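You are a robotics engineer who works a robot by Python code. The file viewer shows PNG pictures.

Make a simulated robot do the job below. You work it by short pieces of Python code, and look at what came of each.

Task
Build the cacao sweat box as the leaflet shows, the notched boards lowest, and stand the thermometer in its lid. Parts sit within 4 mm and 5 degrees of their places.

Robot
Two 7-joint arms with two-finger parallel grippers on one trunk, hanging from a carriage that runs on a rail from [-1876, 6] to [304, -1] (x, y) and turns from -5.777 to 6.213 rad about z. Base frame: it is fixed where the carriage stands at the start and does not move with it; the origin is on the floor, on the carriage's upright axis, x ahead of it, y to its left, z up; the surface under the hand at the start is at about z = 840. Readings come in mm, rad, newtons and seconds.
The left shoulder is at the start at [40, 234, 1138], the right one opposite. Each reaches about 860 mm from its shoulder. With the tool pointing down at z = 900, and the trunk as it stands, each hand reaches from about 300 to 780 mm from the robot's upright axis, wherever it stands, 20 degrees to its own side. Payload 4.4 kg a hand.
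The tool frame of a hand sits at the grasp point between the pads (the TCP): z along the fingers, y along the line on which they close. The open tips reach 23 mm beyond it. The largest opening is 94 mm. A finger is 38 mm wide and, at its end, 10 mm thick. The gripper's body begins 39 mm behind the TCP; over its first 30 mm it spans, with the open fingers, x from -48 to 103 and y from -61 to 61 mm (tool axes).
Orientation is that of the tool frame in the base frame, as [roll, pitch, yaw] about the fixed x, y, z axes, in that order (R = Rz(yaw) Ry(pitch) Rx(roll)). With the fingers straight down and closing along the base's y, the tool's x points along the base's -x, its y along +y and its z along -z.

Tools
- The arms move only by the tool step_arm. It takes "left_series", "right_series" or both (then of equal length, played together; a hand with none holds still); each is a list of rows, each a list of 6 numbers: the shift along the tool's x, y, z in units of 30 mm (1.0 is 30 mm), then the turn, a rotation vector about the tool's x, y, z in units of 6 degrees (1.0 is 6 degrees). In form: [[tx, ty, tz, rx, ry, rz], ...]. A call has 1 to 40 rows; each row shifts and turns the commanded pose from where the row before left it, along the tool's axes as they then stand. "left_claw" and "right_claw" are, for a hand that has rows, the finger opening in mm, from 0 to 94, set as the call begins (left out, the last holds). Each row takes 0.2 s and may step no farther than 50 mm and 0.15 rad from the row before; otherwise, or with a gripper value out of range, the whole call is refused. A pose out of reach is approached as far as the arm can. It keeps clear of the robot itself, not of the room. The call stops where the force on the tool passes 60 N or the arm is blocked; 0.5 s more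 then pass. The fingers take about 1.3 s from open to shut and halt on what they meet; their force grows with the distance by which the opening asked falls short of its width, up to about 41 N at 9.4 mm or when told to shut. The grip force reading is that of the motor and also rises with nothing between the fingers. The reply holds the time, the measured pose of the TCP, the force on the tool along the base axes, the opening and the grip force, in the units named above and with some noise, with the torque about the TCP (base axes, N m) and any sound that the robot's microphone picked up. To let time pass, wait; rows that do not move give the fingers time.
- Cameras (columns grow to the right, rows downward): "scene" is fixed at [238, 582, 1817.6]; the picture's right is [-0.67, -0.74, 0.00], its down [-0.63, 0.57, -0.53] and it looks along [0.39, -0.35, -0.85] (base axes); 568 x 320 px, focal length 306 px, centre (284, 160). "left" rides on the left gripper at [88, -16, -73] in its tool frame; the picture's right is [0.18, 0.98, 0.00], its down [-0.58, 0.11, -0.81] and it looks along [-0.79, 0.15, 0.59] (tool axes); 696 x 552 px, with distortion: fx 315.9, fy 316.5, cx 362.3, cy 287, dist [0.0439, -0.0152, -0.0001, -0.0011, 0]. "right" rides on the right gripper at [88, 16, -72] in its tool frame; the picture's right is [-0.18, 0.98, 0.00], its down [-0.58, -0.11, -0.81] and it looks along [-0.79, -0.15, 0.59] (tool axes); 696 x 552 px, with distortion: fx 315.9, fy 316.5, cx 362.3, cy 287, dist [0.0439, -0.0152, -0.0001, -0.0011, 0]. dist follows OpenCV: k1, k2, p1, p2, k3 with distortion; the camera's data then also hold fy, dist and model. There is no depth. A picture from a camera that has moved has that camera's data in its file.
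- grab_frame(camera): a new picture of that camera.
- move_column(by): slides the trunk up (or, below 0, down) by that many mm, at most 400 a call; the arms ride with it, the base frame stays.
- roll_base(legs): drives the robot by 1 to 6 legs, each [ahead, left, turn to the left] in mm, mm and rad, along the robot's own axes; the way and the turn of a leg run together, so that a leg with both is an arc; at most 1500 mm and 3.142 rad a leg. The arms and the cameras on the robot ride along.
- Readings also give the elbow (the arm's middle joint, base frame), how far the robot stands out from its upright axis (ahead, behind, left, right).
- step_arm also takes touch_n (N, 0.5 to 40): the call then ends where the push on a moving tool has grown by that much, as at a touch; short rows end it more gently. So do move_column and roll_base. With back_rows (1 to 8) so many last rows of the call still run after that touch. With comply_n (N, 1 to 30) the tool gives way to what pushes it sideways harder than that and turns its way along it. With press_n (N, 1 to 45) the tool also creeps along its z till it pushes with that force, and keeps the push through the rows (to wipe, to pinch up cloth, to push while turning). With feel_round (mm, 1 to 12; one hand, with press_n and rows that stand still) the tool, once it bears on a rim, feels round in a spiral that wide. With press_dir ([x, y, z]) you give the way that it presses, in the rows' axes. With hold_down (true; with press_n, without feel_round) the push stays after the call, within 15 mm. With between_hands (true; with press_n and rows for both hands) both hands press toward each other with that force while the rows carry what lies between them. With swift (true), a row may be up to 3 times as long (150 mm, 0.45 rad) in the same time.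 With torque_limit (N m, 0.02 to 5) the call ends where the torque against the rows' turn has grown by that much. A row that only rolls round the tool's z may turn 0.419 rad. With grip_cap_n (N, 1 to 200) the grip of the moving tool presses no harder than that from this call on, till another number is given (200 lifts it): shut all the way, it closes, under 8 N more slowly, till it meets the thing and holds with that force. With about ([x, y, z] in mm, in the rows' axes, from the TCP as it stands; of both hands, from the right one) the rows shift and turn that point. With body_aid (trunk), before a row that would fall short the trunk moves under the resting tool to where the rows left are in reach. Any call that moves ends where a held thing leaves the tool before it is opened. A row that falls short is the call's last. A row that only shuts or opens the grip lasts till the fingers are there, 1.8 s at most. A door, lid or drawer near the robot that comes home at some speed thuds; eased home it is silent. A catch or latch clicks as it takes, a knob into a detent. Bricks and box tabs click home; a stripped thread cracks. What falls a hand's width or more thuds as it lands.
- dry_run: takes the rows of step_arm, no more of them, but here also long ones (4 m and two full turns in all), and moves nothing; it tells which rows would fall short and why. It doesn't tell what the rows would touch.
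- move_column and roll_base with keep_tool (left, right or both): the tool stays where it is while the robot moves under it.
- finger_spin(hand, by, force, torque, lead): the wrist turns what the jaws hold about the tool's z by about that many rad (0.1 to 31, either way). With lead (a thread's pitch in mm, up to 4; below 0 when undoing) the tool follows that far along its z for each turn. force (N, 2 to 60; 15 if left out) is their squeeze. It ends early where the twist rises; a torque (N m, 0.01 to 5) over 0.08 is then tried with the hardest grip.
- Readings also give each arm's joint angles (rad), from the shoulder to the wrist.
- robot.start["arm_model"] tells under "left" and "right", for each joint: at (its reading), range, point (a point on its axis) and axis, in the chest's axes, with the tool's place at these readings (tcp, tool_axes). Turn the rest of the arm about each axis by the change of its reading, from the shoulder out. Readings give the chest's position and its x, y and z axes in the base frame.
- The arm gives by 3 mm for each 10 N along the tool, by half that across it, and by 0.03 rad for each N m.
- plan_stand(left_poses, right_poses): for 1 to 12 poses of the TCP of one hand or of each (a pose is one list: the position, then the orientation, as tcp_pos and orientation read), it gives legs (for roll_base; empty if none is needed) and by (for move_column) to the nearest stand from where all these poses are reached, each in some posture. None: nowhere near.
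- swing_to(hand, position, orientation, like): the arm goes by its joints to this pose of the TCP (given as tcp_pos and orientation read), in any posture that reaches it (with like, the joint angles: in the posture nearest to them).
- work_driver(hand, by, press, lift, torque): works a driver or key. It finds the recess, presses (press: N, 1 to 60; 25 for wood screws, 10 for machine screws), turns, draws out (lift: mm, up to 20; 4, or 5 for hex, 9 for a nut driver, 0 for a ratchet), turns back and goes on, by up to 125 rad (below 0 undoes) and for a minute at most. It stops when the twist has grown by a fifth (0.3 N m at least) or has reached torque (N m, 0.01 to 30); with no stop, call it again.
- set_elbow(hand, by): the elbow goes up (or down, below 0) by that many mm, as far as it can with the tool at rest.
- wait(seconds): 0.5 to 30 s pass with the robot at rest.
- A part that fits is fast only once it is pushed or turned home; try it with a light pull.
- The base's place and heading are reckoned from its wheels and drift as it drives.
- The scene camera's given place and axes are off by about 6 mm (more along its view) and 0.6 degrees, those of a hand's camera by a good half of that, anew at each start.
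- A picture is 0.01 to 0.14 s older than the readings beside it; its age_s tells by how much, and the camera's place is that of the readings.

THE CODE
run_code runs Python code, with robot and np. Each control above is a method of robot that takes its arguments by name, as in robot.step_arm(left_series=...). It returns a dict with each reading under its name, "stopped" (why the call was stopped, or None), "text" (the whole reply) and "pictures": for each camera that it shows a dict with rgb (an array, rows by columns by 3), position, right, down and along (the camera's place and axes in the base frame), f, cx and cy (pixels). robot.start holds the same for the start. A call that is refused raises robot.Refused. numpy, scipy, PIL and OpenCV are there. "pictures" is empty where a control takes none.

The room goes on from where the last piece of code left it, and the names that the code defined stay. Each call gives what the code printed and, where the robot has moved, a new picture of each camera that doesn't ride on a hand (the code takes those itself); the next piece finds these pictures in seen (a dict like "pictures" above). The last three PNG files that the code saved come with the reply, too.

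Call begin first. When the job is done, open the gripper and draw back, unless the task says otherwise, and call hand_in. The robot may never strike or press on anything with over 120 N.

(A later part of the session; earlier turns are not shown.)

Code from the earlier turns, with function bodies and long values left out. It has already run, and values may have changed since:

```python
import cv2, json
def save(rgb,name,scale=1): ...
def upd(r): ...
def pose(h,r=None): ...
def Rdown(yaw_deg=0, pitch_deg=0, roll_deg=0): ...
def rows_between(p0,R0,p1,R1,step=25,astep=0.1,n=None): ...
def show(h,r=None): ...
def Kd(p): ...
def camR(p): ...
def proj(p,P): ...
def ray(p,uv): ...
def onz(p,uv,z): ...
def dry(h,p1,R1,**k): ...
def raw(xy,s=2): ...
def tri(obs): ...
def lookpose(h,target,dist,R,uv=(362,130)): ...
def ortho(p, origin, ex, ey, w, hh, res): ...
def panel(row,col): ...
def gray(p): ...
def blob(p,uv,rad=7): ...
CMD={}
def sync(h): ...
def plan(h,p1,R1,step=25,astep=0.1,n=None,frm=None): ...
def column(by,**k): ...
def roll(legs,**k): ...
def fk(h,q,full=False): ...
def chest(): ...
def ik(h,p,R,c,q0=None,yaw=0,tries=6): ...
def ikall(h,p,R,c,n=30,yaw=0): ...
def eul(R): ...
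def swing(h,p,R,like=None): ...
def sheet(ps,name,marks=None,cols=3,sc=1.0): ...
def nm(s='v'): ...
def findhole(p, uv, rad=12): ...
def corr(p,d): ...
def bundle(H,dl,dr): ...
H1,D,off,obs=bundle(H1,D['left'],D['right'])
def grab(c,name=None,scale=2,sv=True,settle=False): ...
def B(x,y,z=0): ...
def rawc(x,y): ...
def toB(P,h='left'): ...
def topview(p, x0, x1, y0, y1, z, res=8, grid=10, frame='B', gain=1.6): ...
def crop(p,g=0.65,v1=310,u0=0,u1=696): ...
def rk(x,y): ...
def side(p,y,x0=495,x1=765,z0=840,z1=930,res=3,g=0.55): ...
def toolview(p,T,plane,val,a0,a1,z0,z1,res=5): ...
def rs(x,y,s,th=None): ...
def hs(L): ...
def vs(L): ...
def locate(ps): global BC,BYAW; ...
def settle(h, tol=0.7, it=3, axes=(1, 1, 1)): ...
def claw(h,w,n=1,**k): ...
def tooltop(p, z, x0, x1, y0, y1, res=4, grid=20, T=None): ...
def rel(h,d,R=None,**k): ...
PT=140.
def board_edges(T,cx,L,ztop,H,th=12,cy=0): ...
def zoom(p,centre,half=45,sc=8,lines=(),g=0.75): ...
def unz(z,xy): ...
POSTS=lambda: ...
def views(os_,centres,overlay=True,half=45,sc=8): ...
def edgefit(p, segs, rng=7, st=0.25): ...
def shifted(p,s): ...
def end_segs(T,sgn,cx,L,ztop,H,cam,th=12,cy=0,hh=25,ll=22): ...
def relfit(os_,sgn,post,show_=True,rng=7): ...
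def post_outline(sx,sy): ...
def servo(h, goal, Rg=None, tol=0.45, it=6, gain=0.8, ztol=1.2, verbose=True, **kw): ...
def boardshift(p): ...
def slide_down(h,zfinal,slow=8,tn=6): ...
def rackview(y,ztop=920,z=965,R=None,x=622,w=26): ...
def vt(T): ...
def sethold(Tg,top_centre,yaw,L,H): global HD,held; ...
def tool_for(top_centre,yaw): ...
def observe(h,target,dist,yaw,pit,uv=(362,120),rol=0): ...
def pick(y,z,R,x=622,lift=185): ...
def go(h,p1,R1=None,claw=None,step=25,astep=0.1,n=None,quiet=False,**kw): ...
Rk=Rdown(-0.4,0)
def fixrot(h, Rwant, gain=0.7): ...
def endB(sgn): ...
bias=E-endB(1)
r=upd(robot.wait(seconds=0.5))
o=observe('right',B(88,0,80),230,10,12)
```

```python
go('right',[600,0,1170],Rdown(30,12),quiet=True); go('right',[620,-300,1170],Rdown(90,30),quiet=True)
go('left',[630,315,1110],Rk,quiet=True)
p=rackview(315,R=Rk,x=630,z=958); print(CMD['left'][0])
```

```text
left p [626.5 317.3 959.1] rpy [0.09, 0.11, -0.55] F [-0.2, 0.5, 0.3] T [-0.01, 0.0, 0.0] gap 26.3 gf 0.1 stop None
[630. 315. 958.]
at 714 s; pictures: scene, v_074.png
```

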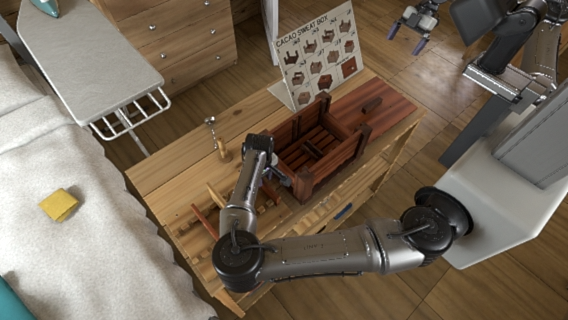

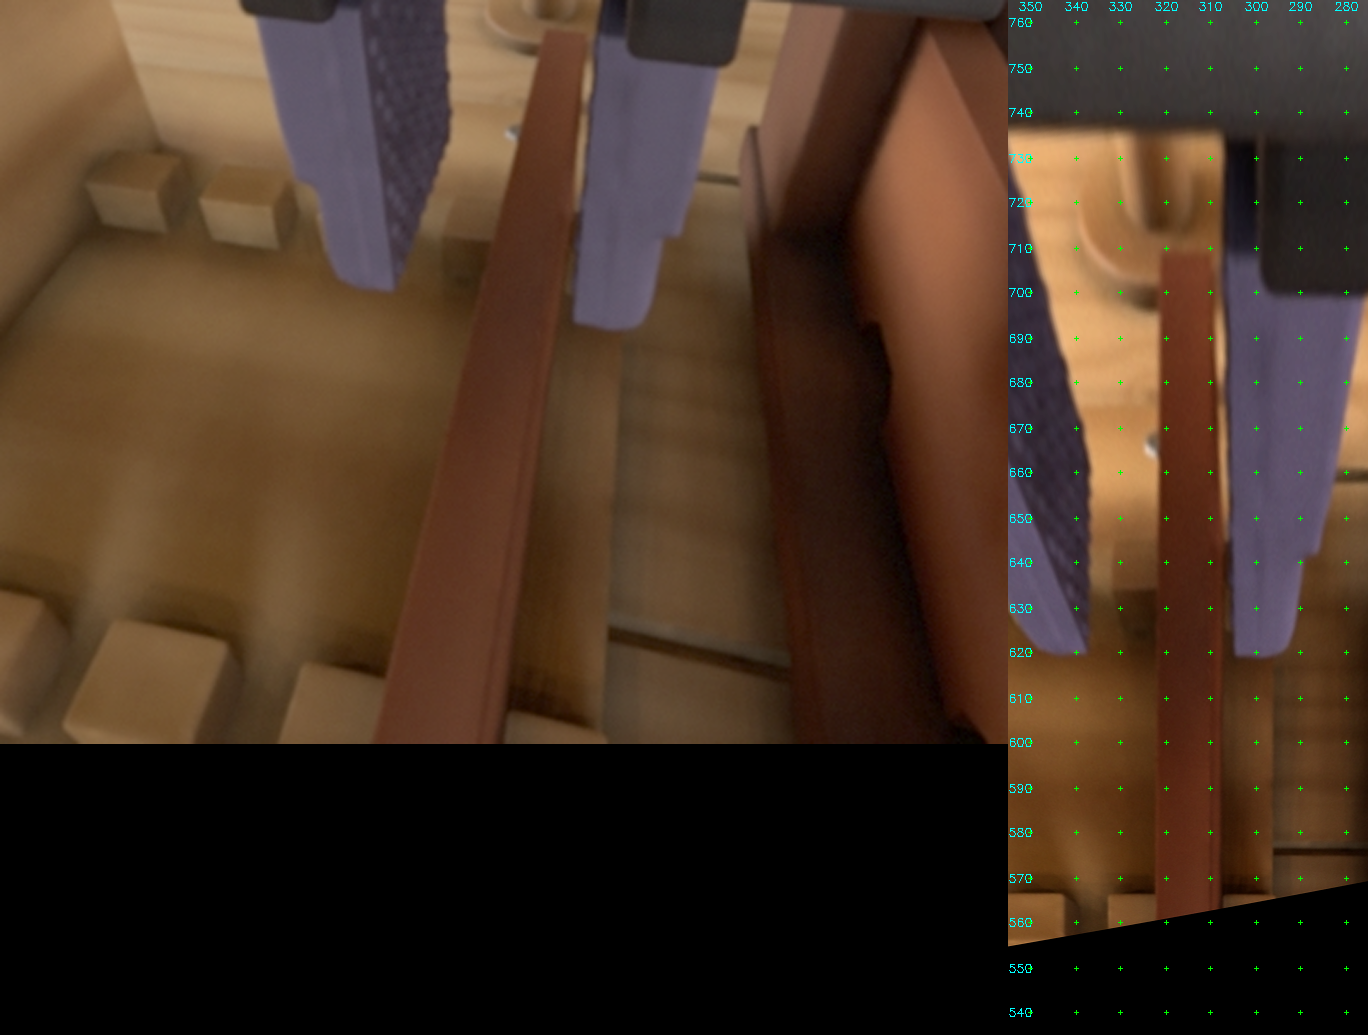

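```python
CMD['left']=(CMD['left'][0]+[-2,1.5,1.5],CMD['left'][1])
Tg=pick(316,912,Rk,x=629,lift=203)
held=dict(cx=Tg[0][0]-628.8,L=161.3,ztop=Tg[0][2]-920,H=70); print(held)
Rt=Rdown(-0.3,0)
tg=B(held['cx'],-134.3,0); tg[2]=1016.4+9+70+held['ztop']
go('left',tg+[0,0,28],Rt,step=18,quiet=True); go('left',tg,Rt,step=5,touch_n=3)
o1=observe('right',B(0,-134,140),290,97,35)
o2=observe('right',B(78,-134,140),270,145,25)
E=relfit([o1,o2],-1,(1,-1)); show('left'); print(CMD['left'][0],endB(-1),endB(1))
save(crop(o1,0.7),nm(),1.6)
```

```text
left p [628.5 315.7 912.4] rpy [0.09, 0.11, -0.66] F [-0.4, -0.7, -0.1] T [0.01, -0.01, 0.01] gap 26.3 gf 0.2 stop None
left p [628.5 315.5 912.3] rpy [-0.03, 0.0, -0.55] F [0.4, 0.7, 0.6] T [-0.01, 0.03, 0.04] gap 11.4 gf 41.2 stop None
[-0.06, -0.43, 0.01]
left p [ 627.8  316.1 1112.4] rpy [0.09, 0.11, -0.55] F [-0.5, 0.0, -1.2] T [0.02, -0.01, 0.01] gap 11.3 gf 41.0 stop None
[0.02, 0.09, -0.97]
{'cx': np.float64(-0.2999999999999545), 'L': 161.3, 'ztop': np.float64(-7.7000000000000455), 'H': 70}
left p [ 611.   -37.8 1086.7] rpy [0.03, -0.06, -0.21] F [-0.5, -0.1, -0.3] T [-0.03, 0.0, -0.01] gap 11.3 gf 41.2 stop None
cam [ 614.8 -294.8 1159.6] tcp [ 622.8 -175.5 1148.8]
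cam [ 847.8 -176.5 1190.8] tcp [ 769.2  -97.7 1158.4]
shifts [1.5 0.5] [-2.   1.8]
shifts [-0.8 -1.2] [-2.8  2.2]
model end [  78.9 -135.9  148.2] corr [1.8 1.2 1.3] => end in box frame [  80.7 -134.7  149.5] res px [ 0.5  0.8  0.1 -0.9]
left p [ 610.8  -37.7 1086.9] rpy [0.03, 0.0, -0.21] F [0.3, 0.4, 0.1] T [-0.01, -0.01, -0.04] gap 11.3 gf 41.0 stop None
[ 612.5  -36.  1087.7] [  78.9 -135.9  148.2] [ -82.4 -136.1  148.2]
at 737 s; pictures: scene, v_075.png, v_076.png
```

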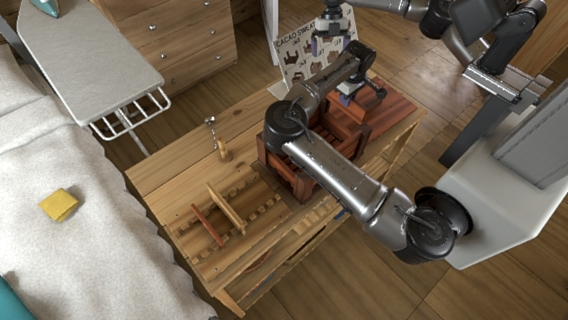

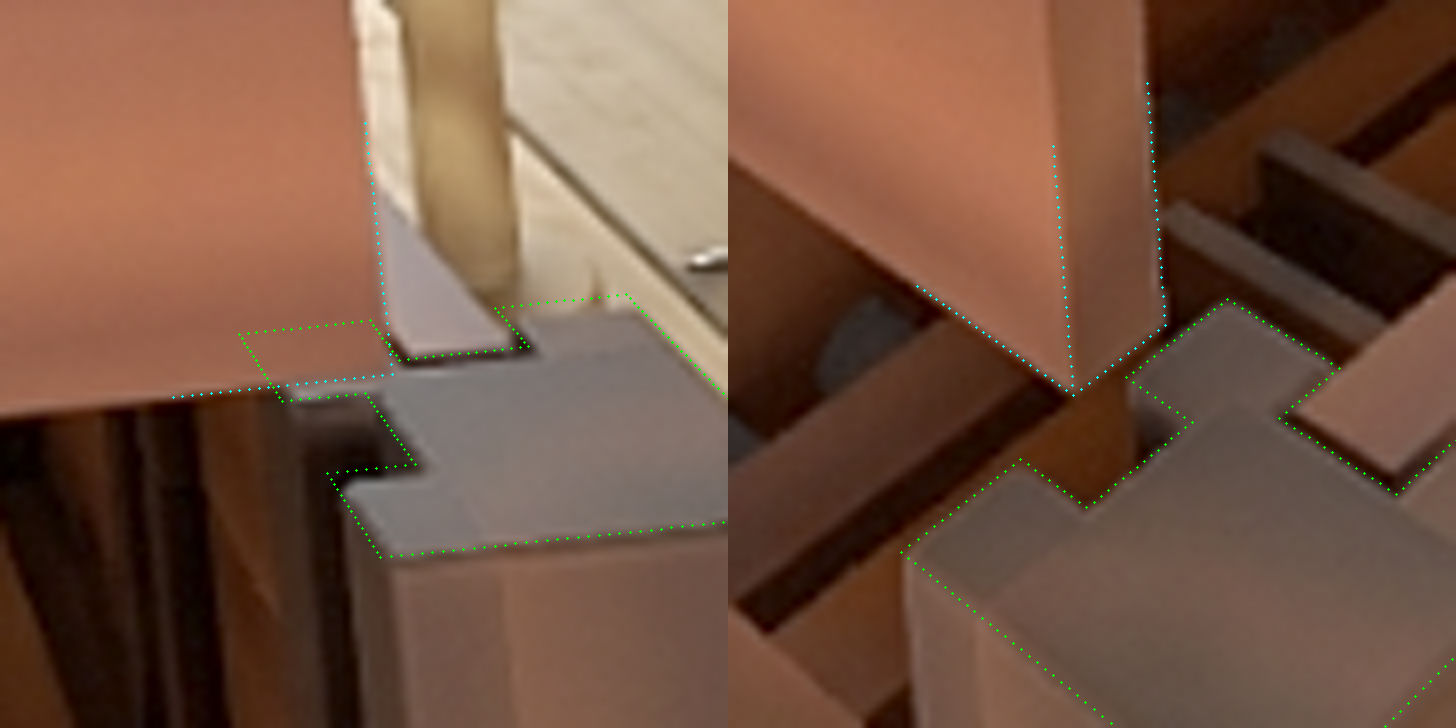

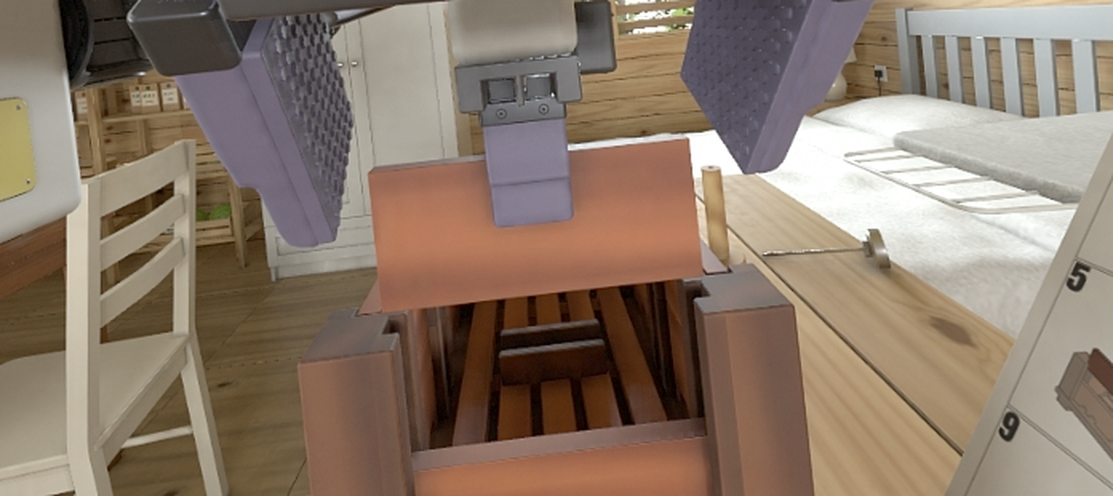

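```python
bias=E-endB(-1)
r=rel('left',[-0.8,-0.6,-4],step=2,touch_n=2.5,quiet=True)
r=rel('left',[0,0,-22],step=2,touch_n=3)
r=upd(robot.wait(seconds=0.5)); print(r['left_mean force'],endB(-1)+bias,endB(1)+bias)
```

```text
** touch
left p [ 612.   -35.7 1062.1] rpy [0.03, -0.06, -0.21] F [0.0, 0.1, -1.0] T [-0.06, -0.03, 0.01] gap 11.3 gf 40.8 stop touch
[0.34, -0.58, -1.07] [  81.9 -132.7  124.9] [ -79.4 -132.9  124.8]
at 741 s; pictures: scene
```

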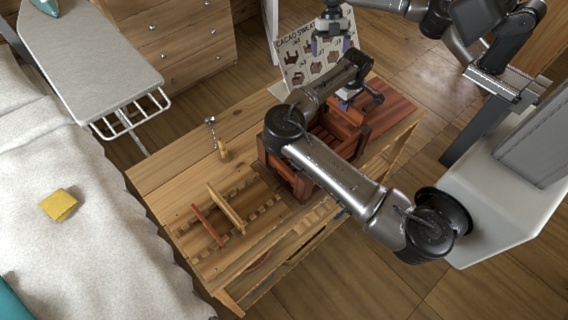

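```python
rel('left',[-0.3,-1.0,-15],step=3,touch_n=6)
ok=slide_down('left',876.4+140+held['ztop']-1); print(endB(-1)+bias,endB(1)+bias)
```

```text
left p [ 611.3  -38.4 1046. ] rpy [0.15, -0.06, -0.21] F [0.3, 0.0, -0.4] T [-0.01, 0.0, -0.07] gap 11.3 gf 41.0 stop None
** touch
left p [ 612.3  -37.7 1021.8] rpy [0.21, 0.0, -0.15] F [0.6, 3.4, -1.3] T [0.04, -0.01, 0.03] gap 11.3 gf 40.9 stop touch
[-0.07, 3.58, -1.76]
[  82.2 -134.4   84.4] [ -79.1 -134.8   84.4]
at 745 s; pictures: scene
```

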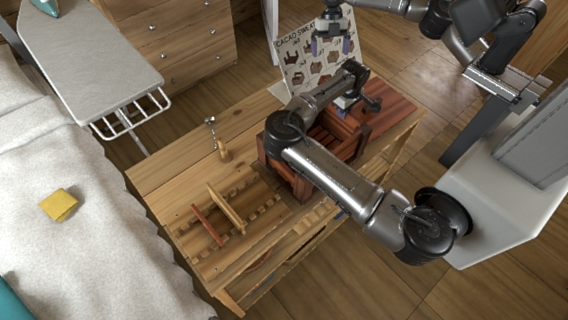

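```python
rel('left',[-0.2,1.0,-4],step=2,touch_n=6)
ok=slide_down('left',876.4+140+held['ztop']-1); print(endB(-1)+bias,endB(1)+bias)
```

```text
left p [ 611.1  -37.3 1018.4] rpy [0.03, -0.06, -0.26] F [-0.7, -1.0, -0.9] T [-0.02, -0.01, 0.0] gap 11.3 gf 40.8 stop None
left p [ 611.3  -36.1 1016.6] rpy [0.03, -0.06, -0.26] F [0.4, -0.8, -0.8] T [0.03, 0.0, 0.02] gap 11.3 gf 41.2 stop None
** touch
left p [ 611.7  -37.5 1007.4] rpy [0.03, -0.17, -0.26] F [-0.8, -0.5, 0.1] T [0.01, -0.01, -0.01] gap 11.3 gf 40.8 stop None
[-0.47, -0.03, 0.52]
[  81.8 -134.6   70.3] [ -79.5 -134.6   69.8]
at 750 s; pictures: scene
```

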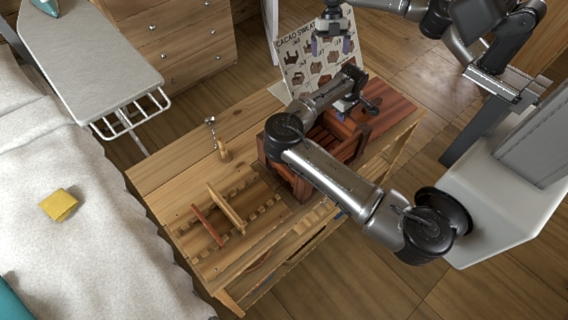

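```python
claw('left',28)
rel('left',[0,0,45],step=6,quiet=True,touch_n=5); rel('left',[0,0,60],quiet=True)
go('left',[630,537.5,1110],Rk,quiet=True)
go('right',[640,-200,1180],Rdown(100,30),quiet=True)
p=rackview(537.5,R=Rk,x=630,z=958); print(CMD['left'][0])
```

```text
left p [ 611.7  -37.5 1007.4] rpy [0.03, -0.17, -0.26] F [0.0, 0.0, 0.1] T [-0.02, -0.01, -0.03] gap 28.3 gf 0.0 stop None
left p [628.5 537.4 959.2] rpy [0.03, 0.06, -0.26] F [0.2, -0.1, 0.1] T [-0.03, 0.01, 0.07] gap 26.1 gf 0.1 stop None
[630.  537.5 958. ]
at 767 s; pictures: scene, v_077.png
```

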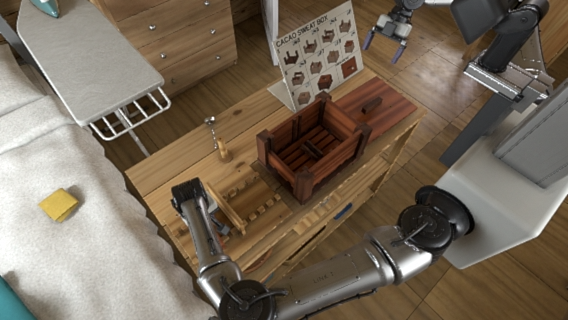

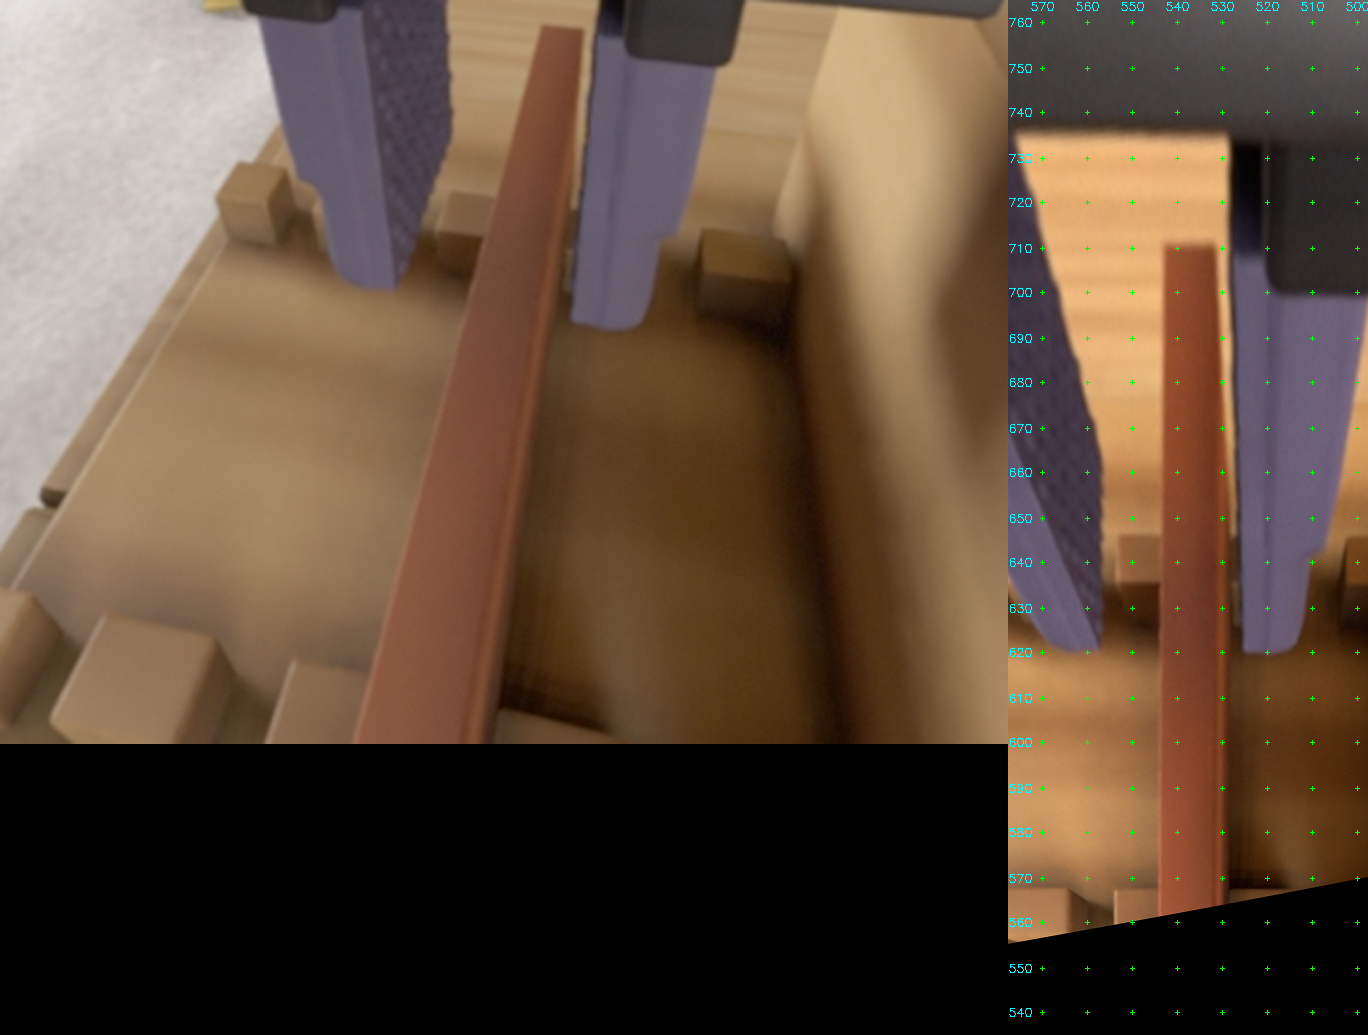

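```python
Tg=pick(537.7,912,Rk,x=630,lift=203)
held=dict(cx=Tg[0][0]-630,L=161.3,ztop=Tg[0][2]-920,H=70); print(held)
tg=B(held['cx'],134.3,0); tg[2]=1016.4+9+70+held['ztop']
go('left',tg+[0,0,25],Rt,step=18,quiet=True); go('left',tg,Rt,step=5,touch_n=3)
go('right',[620,-60,1170],Rdown(97,35),quiet=True)
o1=observe('right',B(0,134,140),300,97,35)
o2=observe('right',B(78,134,140),290,125,20)
E1=relfit([o1,o2],-1,(1,1))
go('right',[620,40,1180],Rdown(90,25),quiet=True)
o3=observe('right',B(-78,134,140),300,60,25)
E2=relfit([o1,o3],1,(-1,1))
show('left'); print(CMD['left'][0],endB(-1),endB(1))
save(crop(o1,0.7),nm(),1.6)
```

```text
left p [628.6 536.6 914.2] rpy [0.03, -0.06, -0.26] F [0.8, -0.3, -0.3] T [-0.01, -0.01, 0.01] gap 26.1 gf 0.1 stop None
left p [628.6 536.6 914.1] rpy [0.03, -0.06, -0.26] F [-0.1, 0.6, -0.7] T [-0.01, 0.02, 0.04] gap 11.3 gf 41.1 stop None
[0.05, -0.23, 0.12]
left p [ 628.7  538.5 1115.8] rpy [0.03, -0.06, -0.26] F [-0.5, 0.0, -0.8] T [0.0, 0.02, -0.02] gap 11.2 gf 40.9 stop None
[0.04, -0.04, -0.74]
{'cx': np.float64(-1.3999999999999773), 'L': 161.3, 'ztop': np.float64(-5.899999999999977), 'H': 70}
left p [ 613.5  232.  1090.2] rpy [0.03, -0.06, -0.26] F [0.0, 0.3, -1.0] T [-0.01, 0.01, 0.02] gap 11.2 gf 41.1 stop None
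** not at goal: None []
cam [ 623.5  -32.9 1165.1] tcp [ 624.4   83.8 1153.7]
cam [ 795.8   48.9 1221. ] tcp [ 744.2  145.1 1180.5]
shifts [ 0.2 -1.2] [0.2 2. ]
shifts [-1.  0.] [0.5 1.5]
model end [ 81.3 133.9 149.9] corr [-0.1 -0.4  1.9] => end in box frame [ 81.1 133.5 151.7] res px [-0.  -0.1  0.   0.1]
cam [ 403.5   42.7 1210.4] tcp [ 468.   130.5 1177.4]
shifts [-0.2 -0.5] [1.  1.8]
shifts [1.2 0.2] [-0.5  1.8]
model end [-80.  133.6 149.7] corr [-0.2 -1.2  2.3] => end in box frame [-80.2 132.4 152. ] res px [-0.1  0.1 -0.  -0.1]
left p [ 613.3  231.9 1090.3] rpy [0.03, -0.06, -0.26] F [0.6, 0.6, -1.4] T [-0.01, 0.0, 0.0] gap 11.2 gf 41.0 stop None
[ 612.8  232.6 1089.5] [ 81.3 133.7 149.9] [-80.  133.6 149.7]
at 794 s; pictures: scene, v_078.png, v_079.png, v_080.png
```

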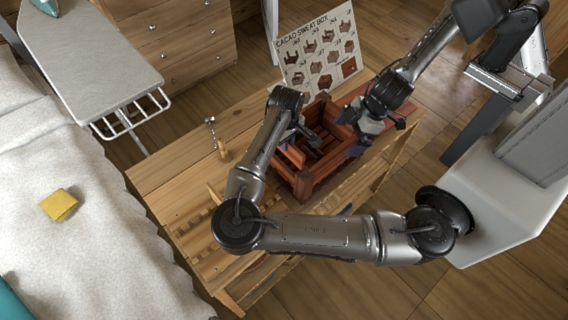

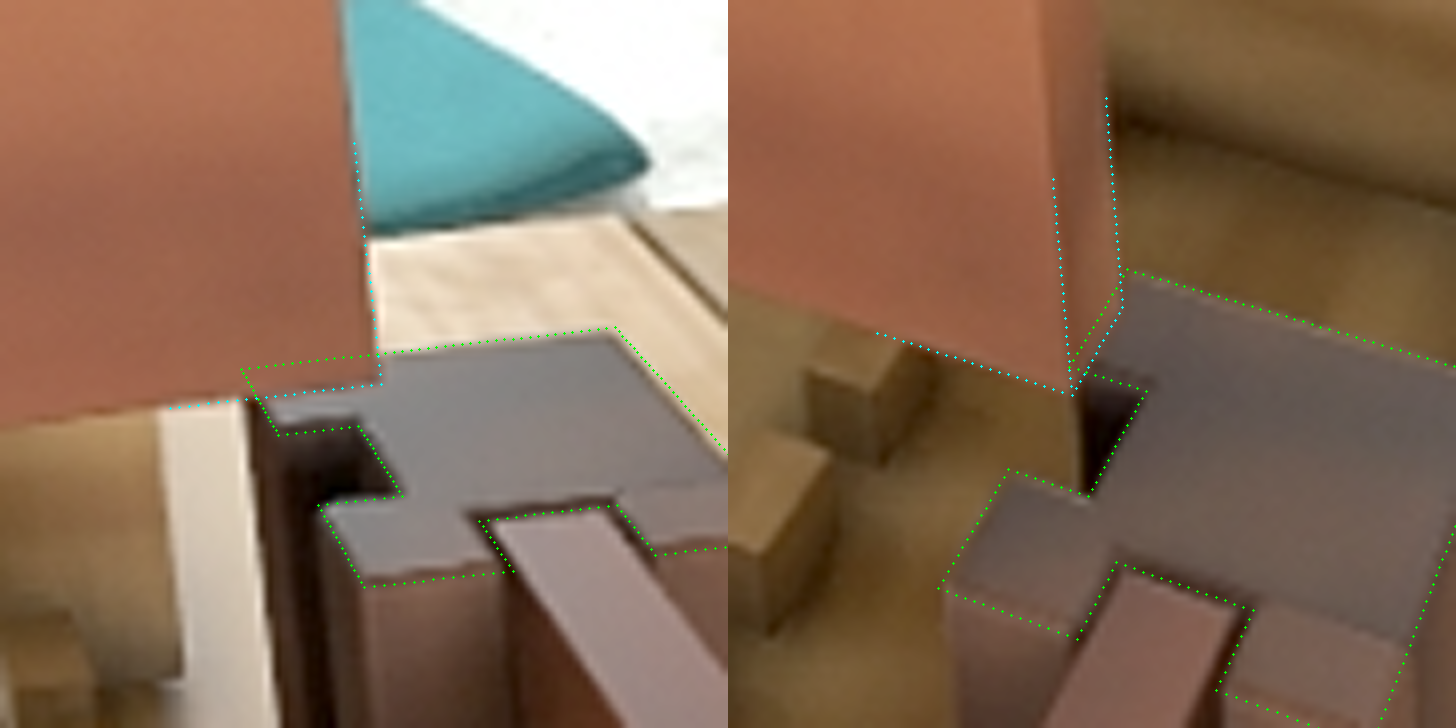

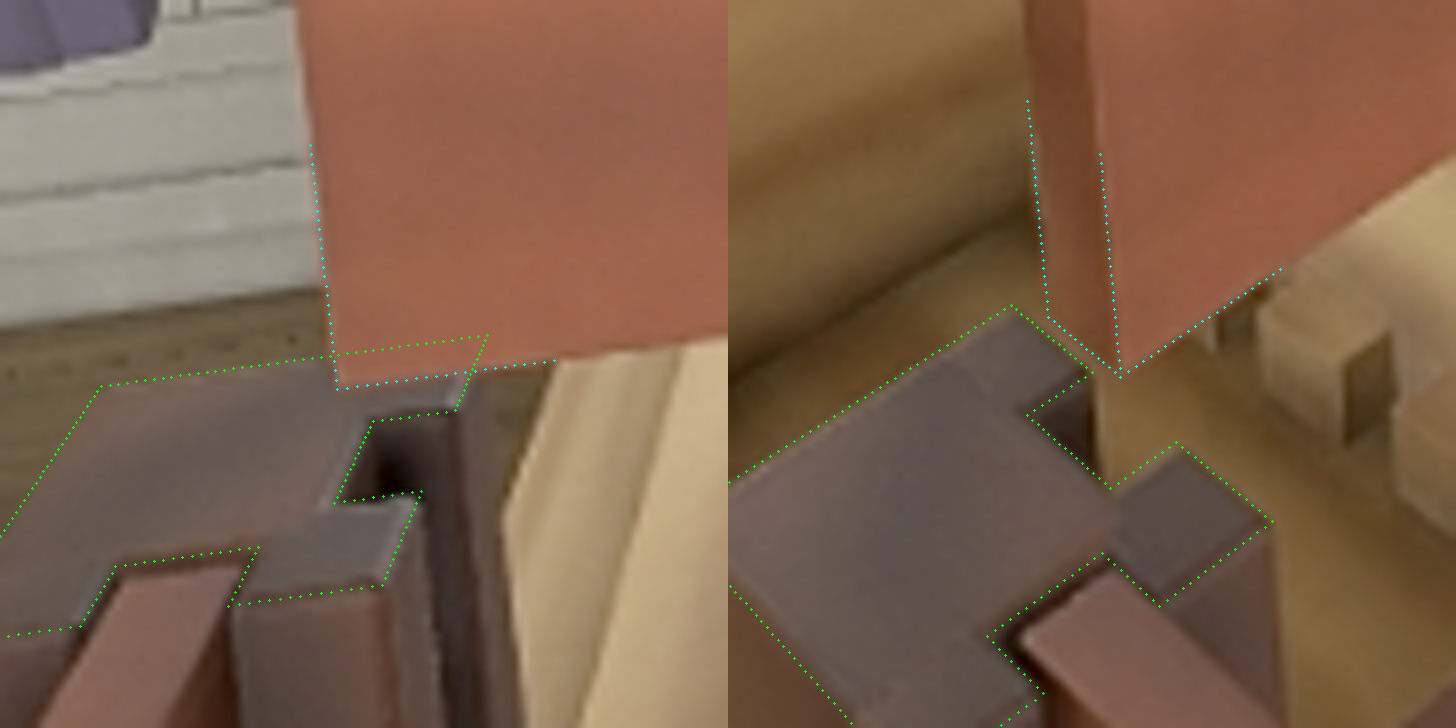

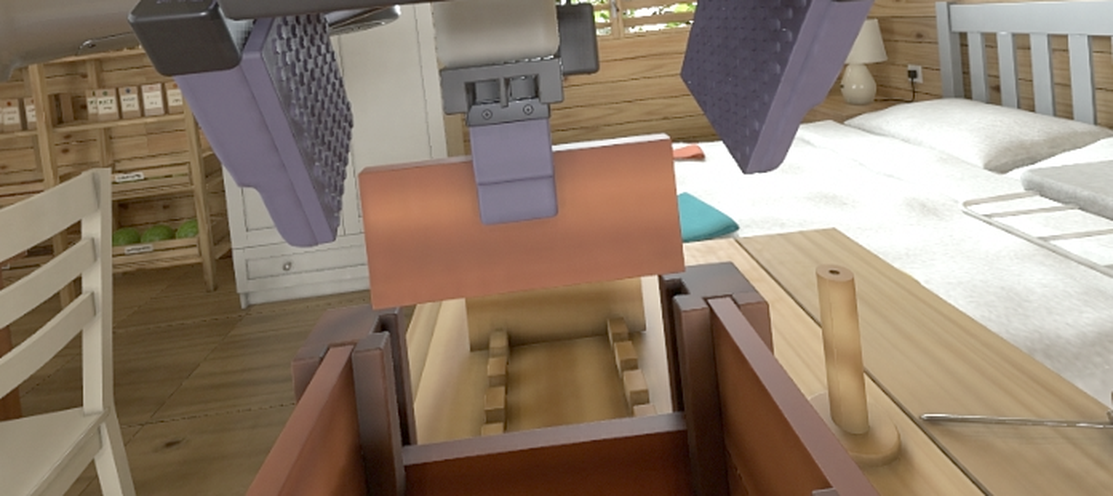

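```python
bias=(E1+E2-endB(-1)-endB(1))/2; print(bias)
show('right'); print(CMD['right'][0])
o1=observe('right',B(0,134,120),330,97,35); show('right')
r=rel('left',[0,0.6,-4],step=2,touch_n=2.5,quiet=True); print(endB(-1)+bias,endB(1)+bias)
r=rel('left',[0,0,-24],step=2,touch_n=3)
r=upd(robot.wait(seconds=0.5)); print(r['left_mean force'],endB(-1)+bias,endB(1)+bias)
```

```text
[-0.2 -0.7  2.1]
right p [ 474.7  130.1 1176.7] rpy [-0.03, -24.92, 59.85] F [0.4, 0.4, 0.6] T [0.02, -0.02, 0.02] gap 94.3 gf 0.0 stop None
[ 468.   130.5 1177.4]
cam [ 627.2  -60.4 1162.1] tcp [ 625.2   57.7 1148.4]
right p [ 629.7   57.  1148. ] rpy [0.32, -34.84, 96.81] F [-0.8, 0.1, 0.9] T [0.0, 0.0, -0.01] gap 94.3 gf 0.1 stop None
[ 80.3 133.1 147.4] [-81.  133.1 147.2]
** touch
left p [ 611.7  232.1 1072.8] rpy [0.15, -0.06, -0.26] F [-0.1, 0.1, -1.4] T [0.01, 0.0, 0.01] gap 11.2 gf 41.0 stop touch
[-0.5, 0.43, -0.42] [ 79.5 133.3 134.5] [-81.8 133.2 134.3]
at 801 s; pictures: scene
```

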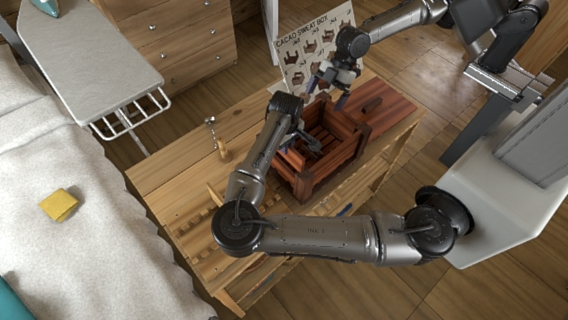

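```python
CMD['right']=(CMD['right'][0]+[5,0,0],CMD['right'][1])
r=rel('left',[0.6,0.7,-14],step=2,touch_n=5); print(endB(-1)+bias,endB(1)+bias)
if not r['stopped']:
    ok=slide_down('left',876.4+140+held['ztop']-2); print(endB(-1)+bias,endB(1)+bias)
save(crop(grab('right'),0.7),nm(),1.6)
```

```text
left p [ 612.9  231.8 1058.6] rpy [0.15, -0.06, -0.26] F [-0.5, 0.5, -0.8] T [0.0, 0.0, 0.02] gap 11.2 gf 40.9 stop None
[ 80.7 133.  120.3] [-80.6 132.9 120.1]
left p [ 613.2  233.6 1015.7] rpy [0.03, -0.06, -0.26] F [0.6, 0.0, -1.2] T [0.02, 0.0, 0.0] gap 11.2 gf 40.9 stop None
** touch
left p [ 614.5  233.2 1008.3] rpy [0.03, -0.06, -0.26] F [-0.5, -0.3, -1.0] T [0.01, 0.01, 0.01] gap 11.2 gf 40.9 stop None
[0.07, -0.01, 0.15]
[ 82.3 134.2  70. ] [-79.  134.2  69.8]
at 808 s; pictures: scene, v_081.png
```

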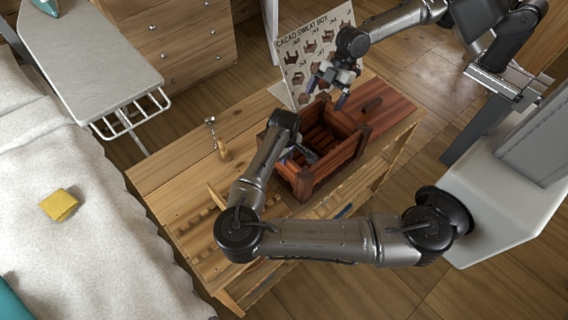

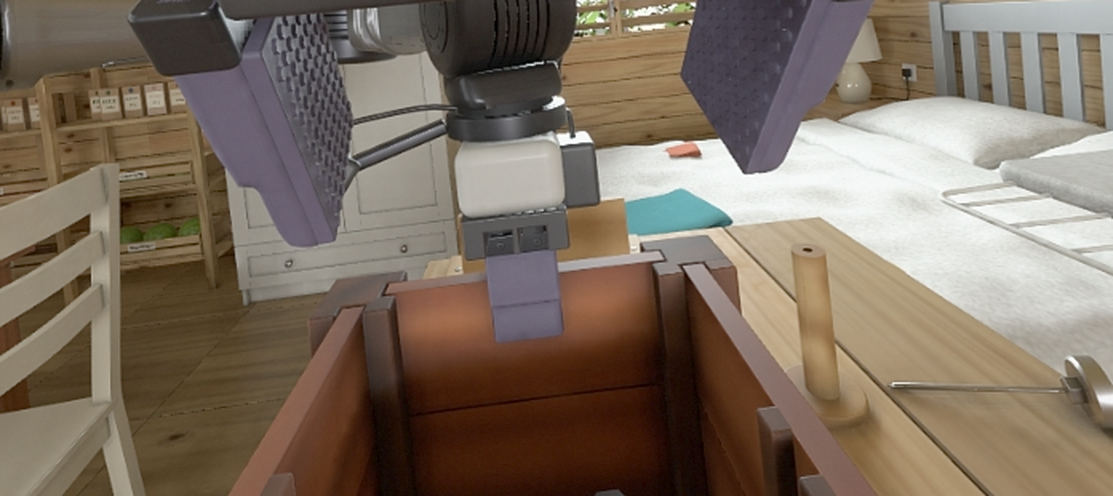

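```python
claw('left',28)
rel('left',[0,0,45],step=6,quiet=True,touch_n=5); rel('left',[0,0,60],quiet=True)
go('left',[630,462.5,1110],Rk,quiet=True)
go('right',[613,80,1190],Rdown(90,0),quiet=True)
o=observe('right',B(0,0,140),270,98,-27,(362,110))
if o:
    print(toB(o['position'],'right'))
    save(vs([topview(o,-130,130,-130,160,140,4.6,grid=10,gain=1.4)]),nm())
go('right',[620,-60,1190],Rdown(97,20),quiet=True)
p=rackview(462.5,ztop=967,R=Rk,x=630,z=1005); print(CMD['left'][0])
```

```text
left p [ 614.5  233.2 1008.3] rpy [0.03, -0.06, -0.26] F [0.3, 0.3, 0.3] T [0.0, 0.01, -0.02] gap 28.3 gf 0.0 stop None
cam [ 590.2  110.  1292. ] tcp [ 601.2  154.3 1182. ]
[-24.5  11.8 415.9]
left p [ 631.4  462.2 1005. ] rpy [0.03, 0.06, -0.26] F [1.0, -0.9, -1.1] T [0.0, -0.04, -0.04] gap 26.6 gf 0.2 stop None
[ 630.   462.5 1005. ]
at 825 s; pictures: scene, v_082.png, v_083.png
```

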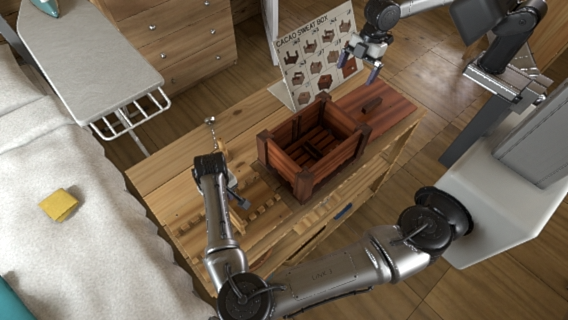

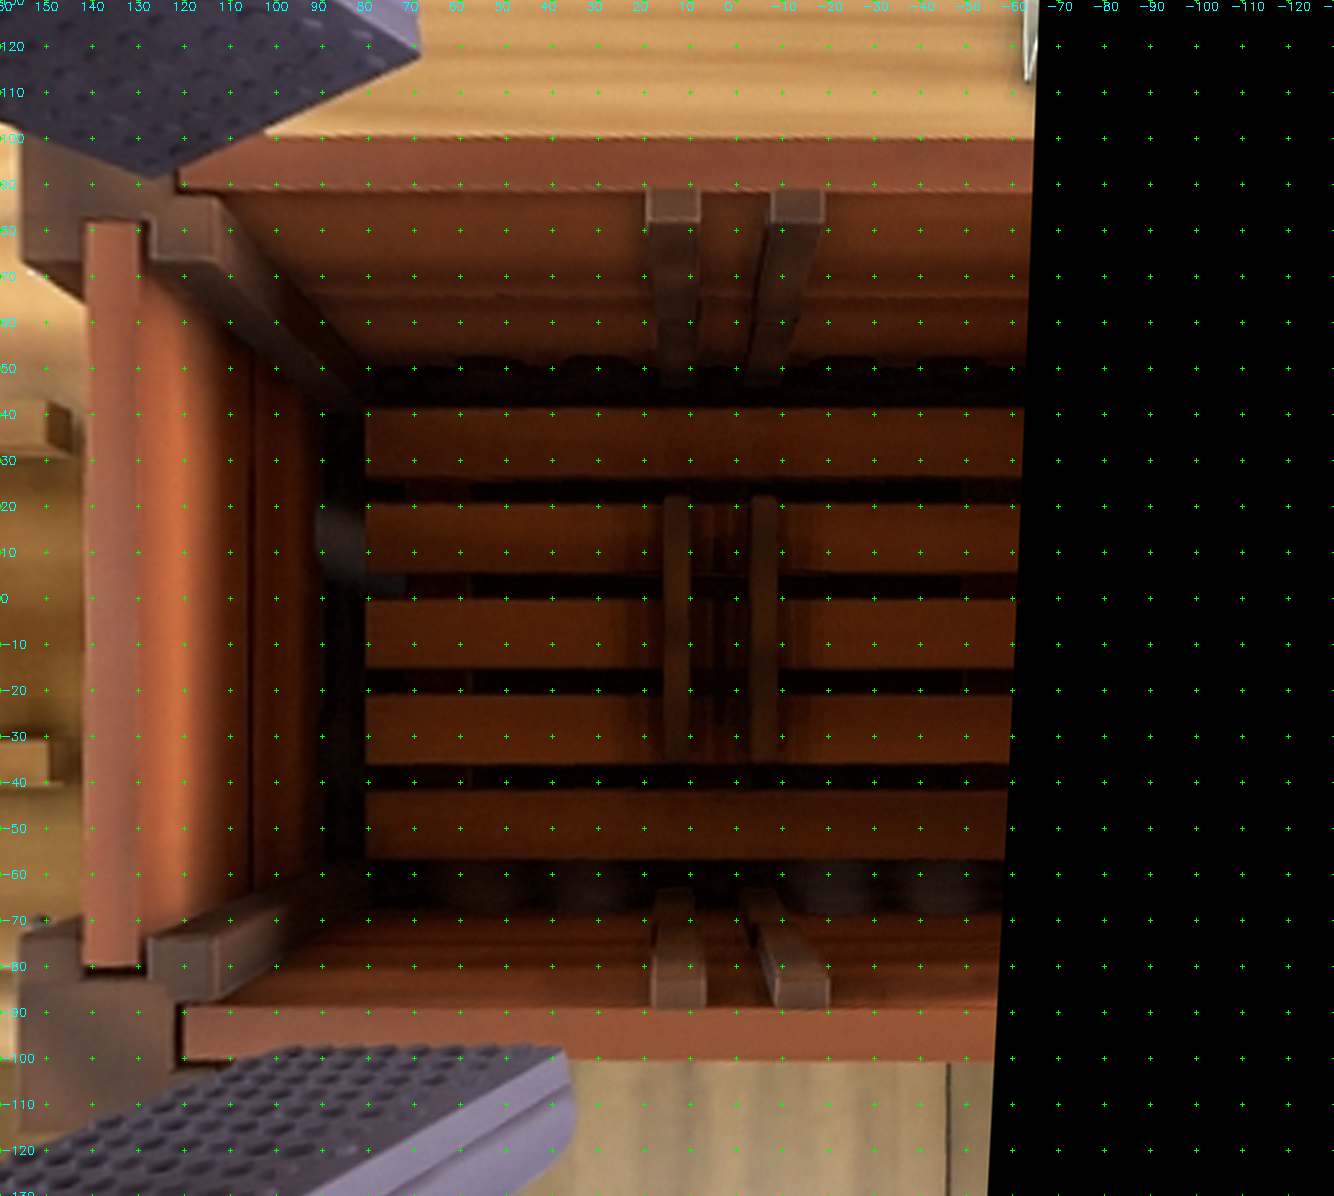

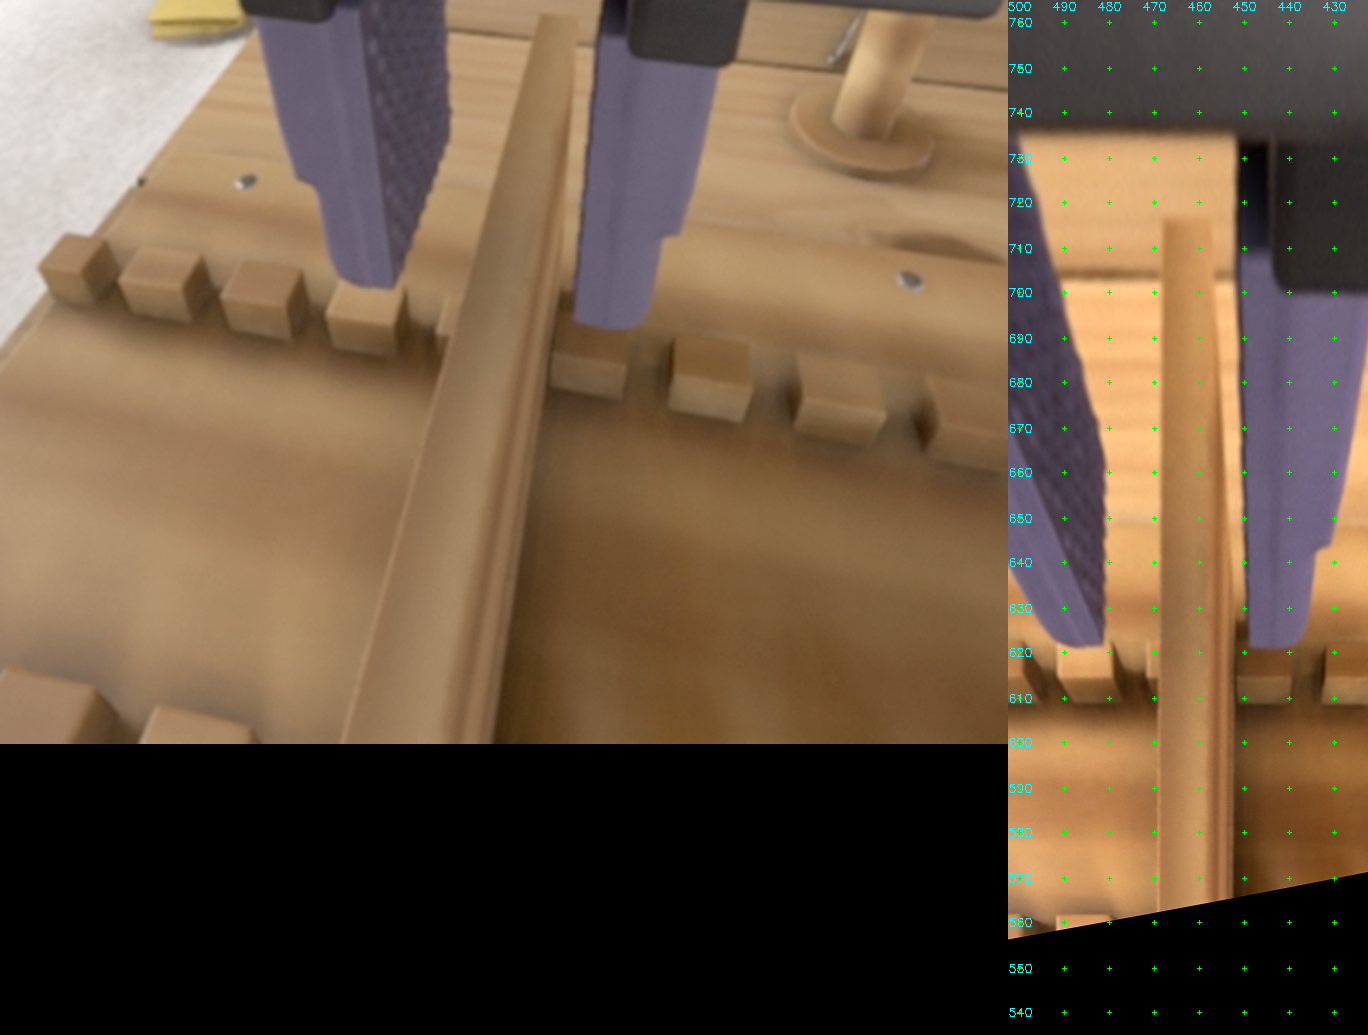

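```python
Tg=pick(463,957,Rk,x=630,lift=205)
held=dict(cx=Tg[0][0]-630,L=172,ztop=Tg[0][2]-967.5,H=117.5); print(held)
Rt=Rdown(-0.15,0)
tg=B(held['cx'],-0.15,0); tg[2]=1016.4+9+117.5+held['ztop']
go('right',[620,-200,1170],Rdown(97,35),quiet=True)
go('left',tg+[0,0,25],Rt,step=18,quiet=True); go('left',tg,Rt,step=5,touch_n=3)
o1=observe('right',B(0,0,140),300,97,30)
save(crop(o1,0.7),nm(),2)
o2=observe('right',B(85,0,140),270,140,20)
go('right',[620,-110,1190],Rdown(90,25),quiet=True)
o3=observe('right',B(-85,0,140),290,65,20)
show('left'); print(CMD['left'][0],endB(-1),endB(1))
def rib_outline(sx):
    c=0.25 if sx>0 else -0.9; xi=88.8; xr=81.9
    o=[(xi,50),(xi,c+19.3),(xr,c+19.3),(xr,c+7.5),(xi,c+7.5),(xi,c-7.5),(xr,c-7.5),(xr,c-19.3),(xi,c-19.3),(xi,-50),(100.8,-50),(100.8,50)]
    return np.array([B(sx*x,y,PT) for x,y in o])
_po=post_outline
def post_outline(sx,sy): return rib_outline(sx) if sy==0 else _po(sx,sy)
E1=relfit([o for o in (o1,o2) if o],-1,(1,0),rng=5)
E2=relfit([o for o in (o1,o3) if o],1,(-1,0),rng=5)
```

```text
left p [628.1 462.1 956.1] rpy [0.03, 0.06, -0.26] F [0.4, -0.3, 0.5] T [0.02, -0.02, -0.02] gap 26.6 gf 0.0 stop None
left p [628.1 462.3 956.3] rpy [0.03, 0.06, -0.26] F [0.0, -0.2, 0.2] T [0.0, 0.0, 0.01] gap 10.5 gf 40.6 stop None
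[0.09, -0.26, -0.38]
left p [ 628.9  460.5 1161.8] rpy [0.03, 0.06, -0.26] F [-0.2, 0.5, -0.7] T [-0.01, -0.01, 0.02] gap 10.5 gf 40.7 stop None
[-0.06, -0.16, -1.11]
{'cx': np.float64(-1.8999999999999773), 'L': 172, 'ztop': np.float64(-11.200000000000045), 'H': 117.5}
left p [ 610.6   96.5 1130.8] rpy [0.03, 0.06, -0.26] F [-0.1, -0.3, -1.3] T [-0.03, 0.0, -0.01] gap 10.5 gf 40.7 stop None
cam [ 621.1 -155.9 1190.2] tcp [ 622.2  -37.8 1166.1]
cam [ 831.5  -46.2 1207.6] tcp [ 761.4   37.9 1166.5]
cam [ 416.3  -82.5 1220.9] tcp [ 479.4   10.3 1180.5]
left p [ 611.5   95.  1131.1] rpy [0.03, 0.06, -0.26] F [-0.2, -0.3, -2.5] T [0.01, 0.01, 0.01] gap 10.5 gf 40.3 stop None
[ 611.6   98.2 1131.7] [ 85.8  -3.2 148.3] [-86.2  -3.3 148.5]
shifts [-1.5 -1. ] [1.5 3.2]
shifts [ 0.2 -1.2] [-1.2  1.8]
model end [ 85.7  -3.3 148.2] corr [-0.1  1.7  1. ] => end in box frame [ 85.6  -1.6 149.2] res px [-0.6 -0.9 -0.1  0.9]
shifts [-0.5  0.5] [1.8 2. ]
shifts [-1.  -1.5] [2.5 0.2]
model end [-86.2  -3.3 148.5] corr [-1.7  1.1  0.9] => end in box frame [-87.9  -2.2 149.4] res px [ 0.1 -0.4  0.1  0.4]
at 854 s; pictures: scene, v_084.png, v_085.png, v_086.png
```

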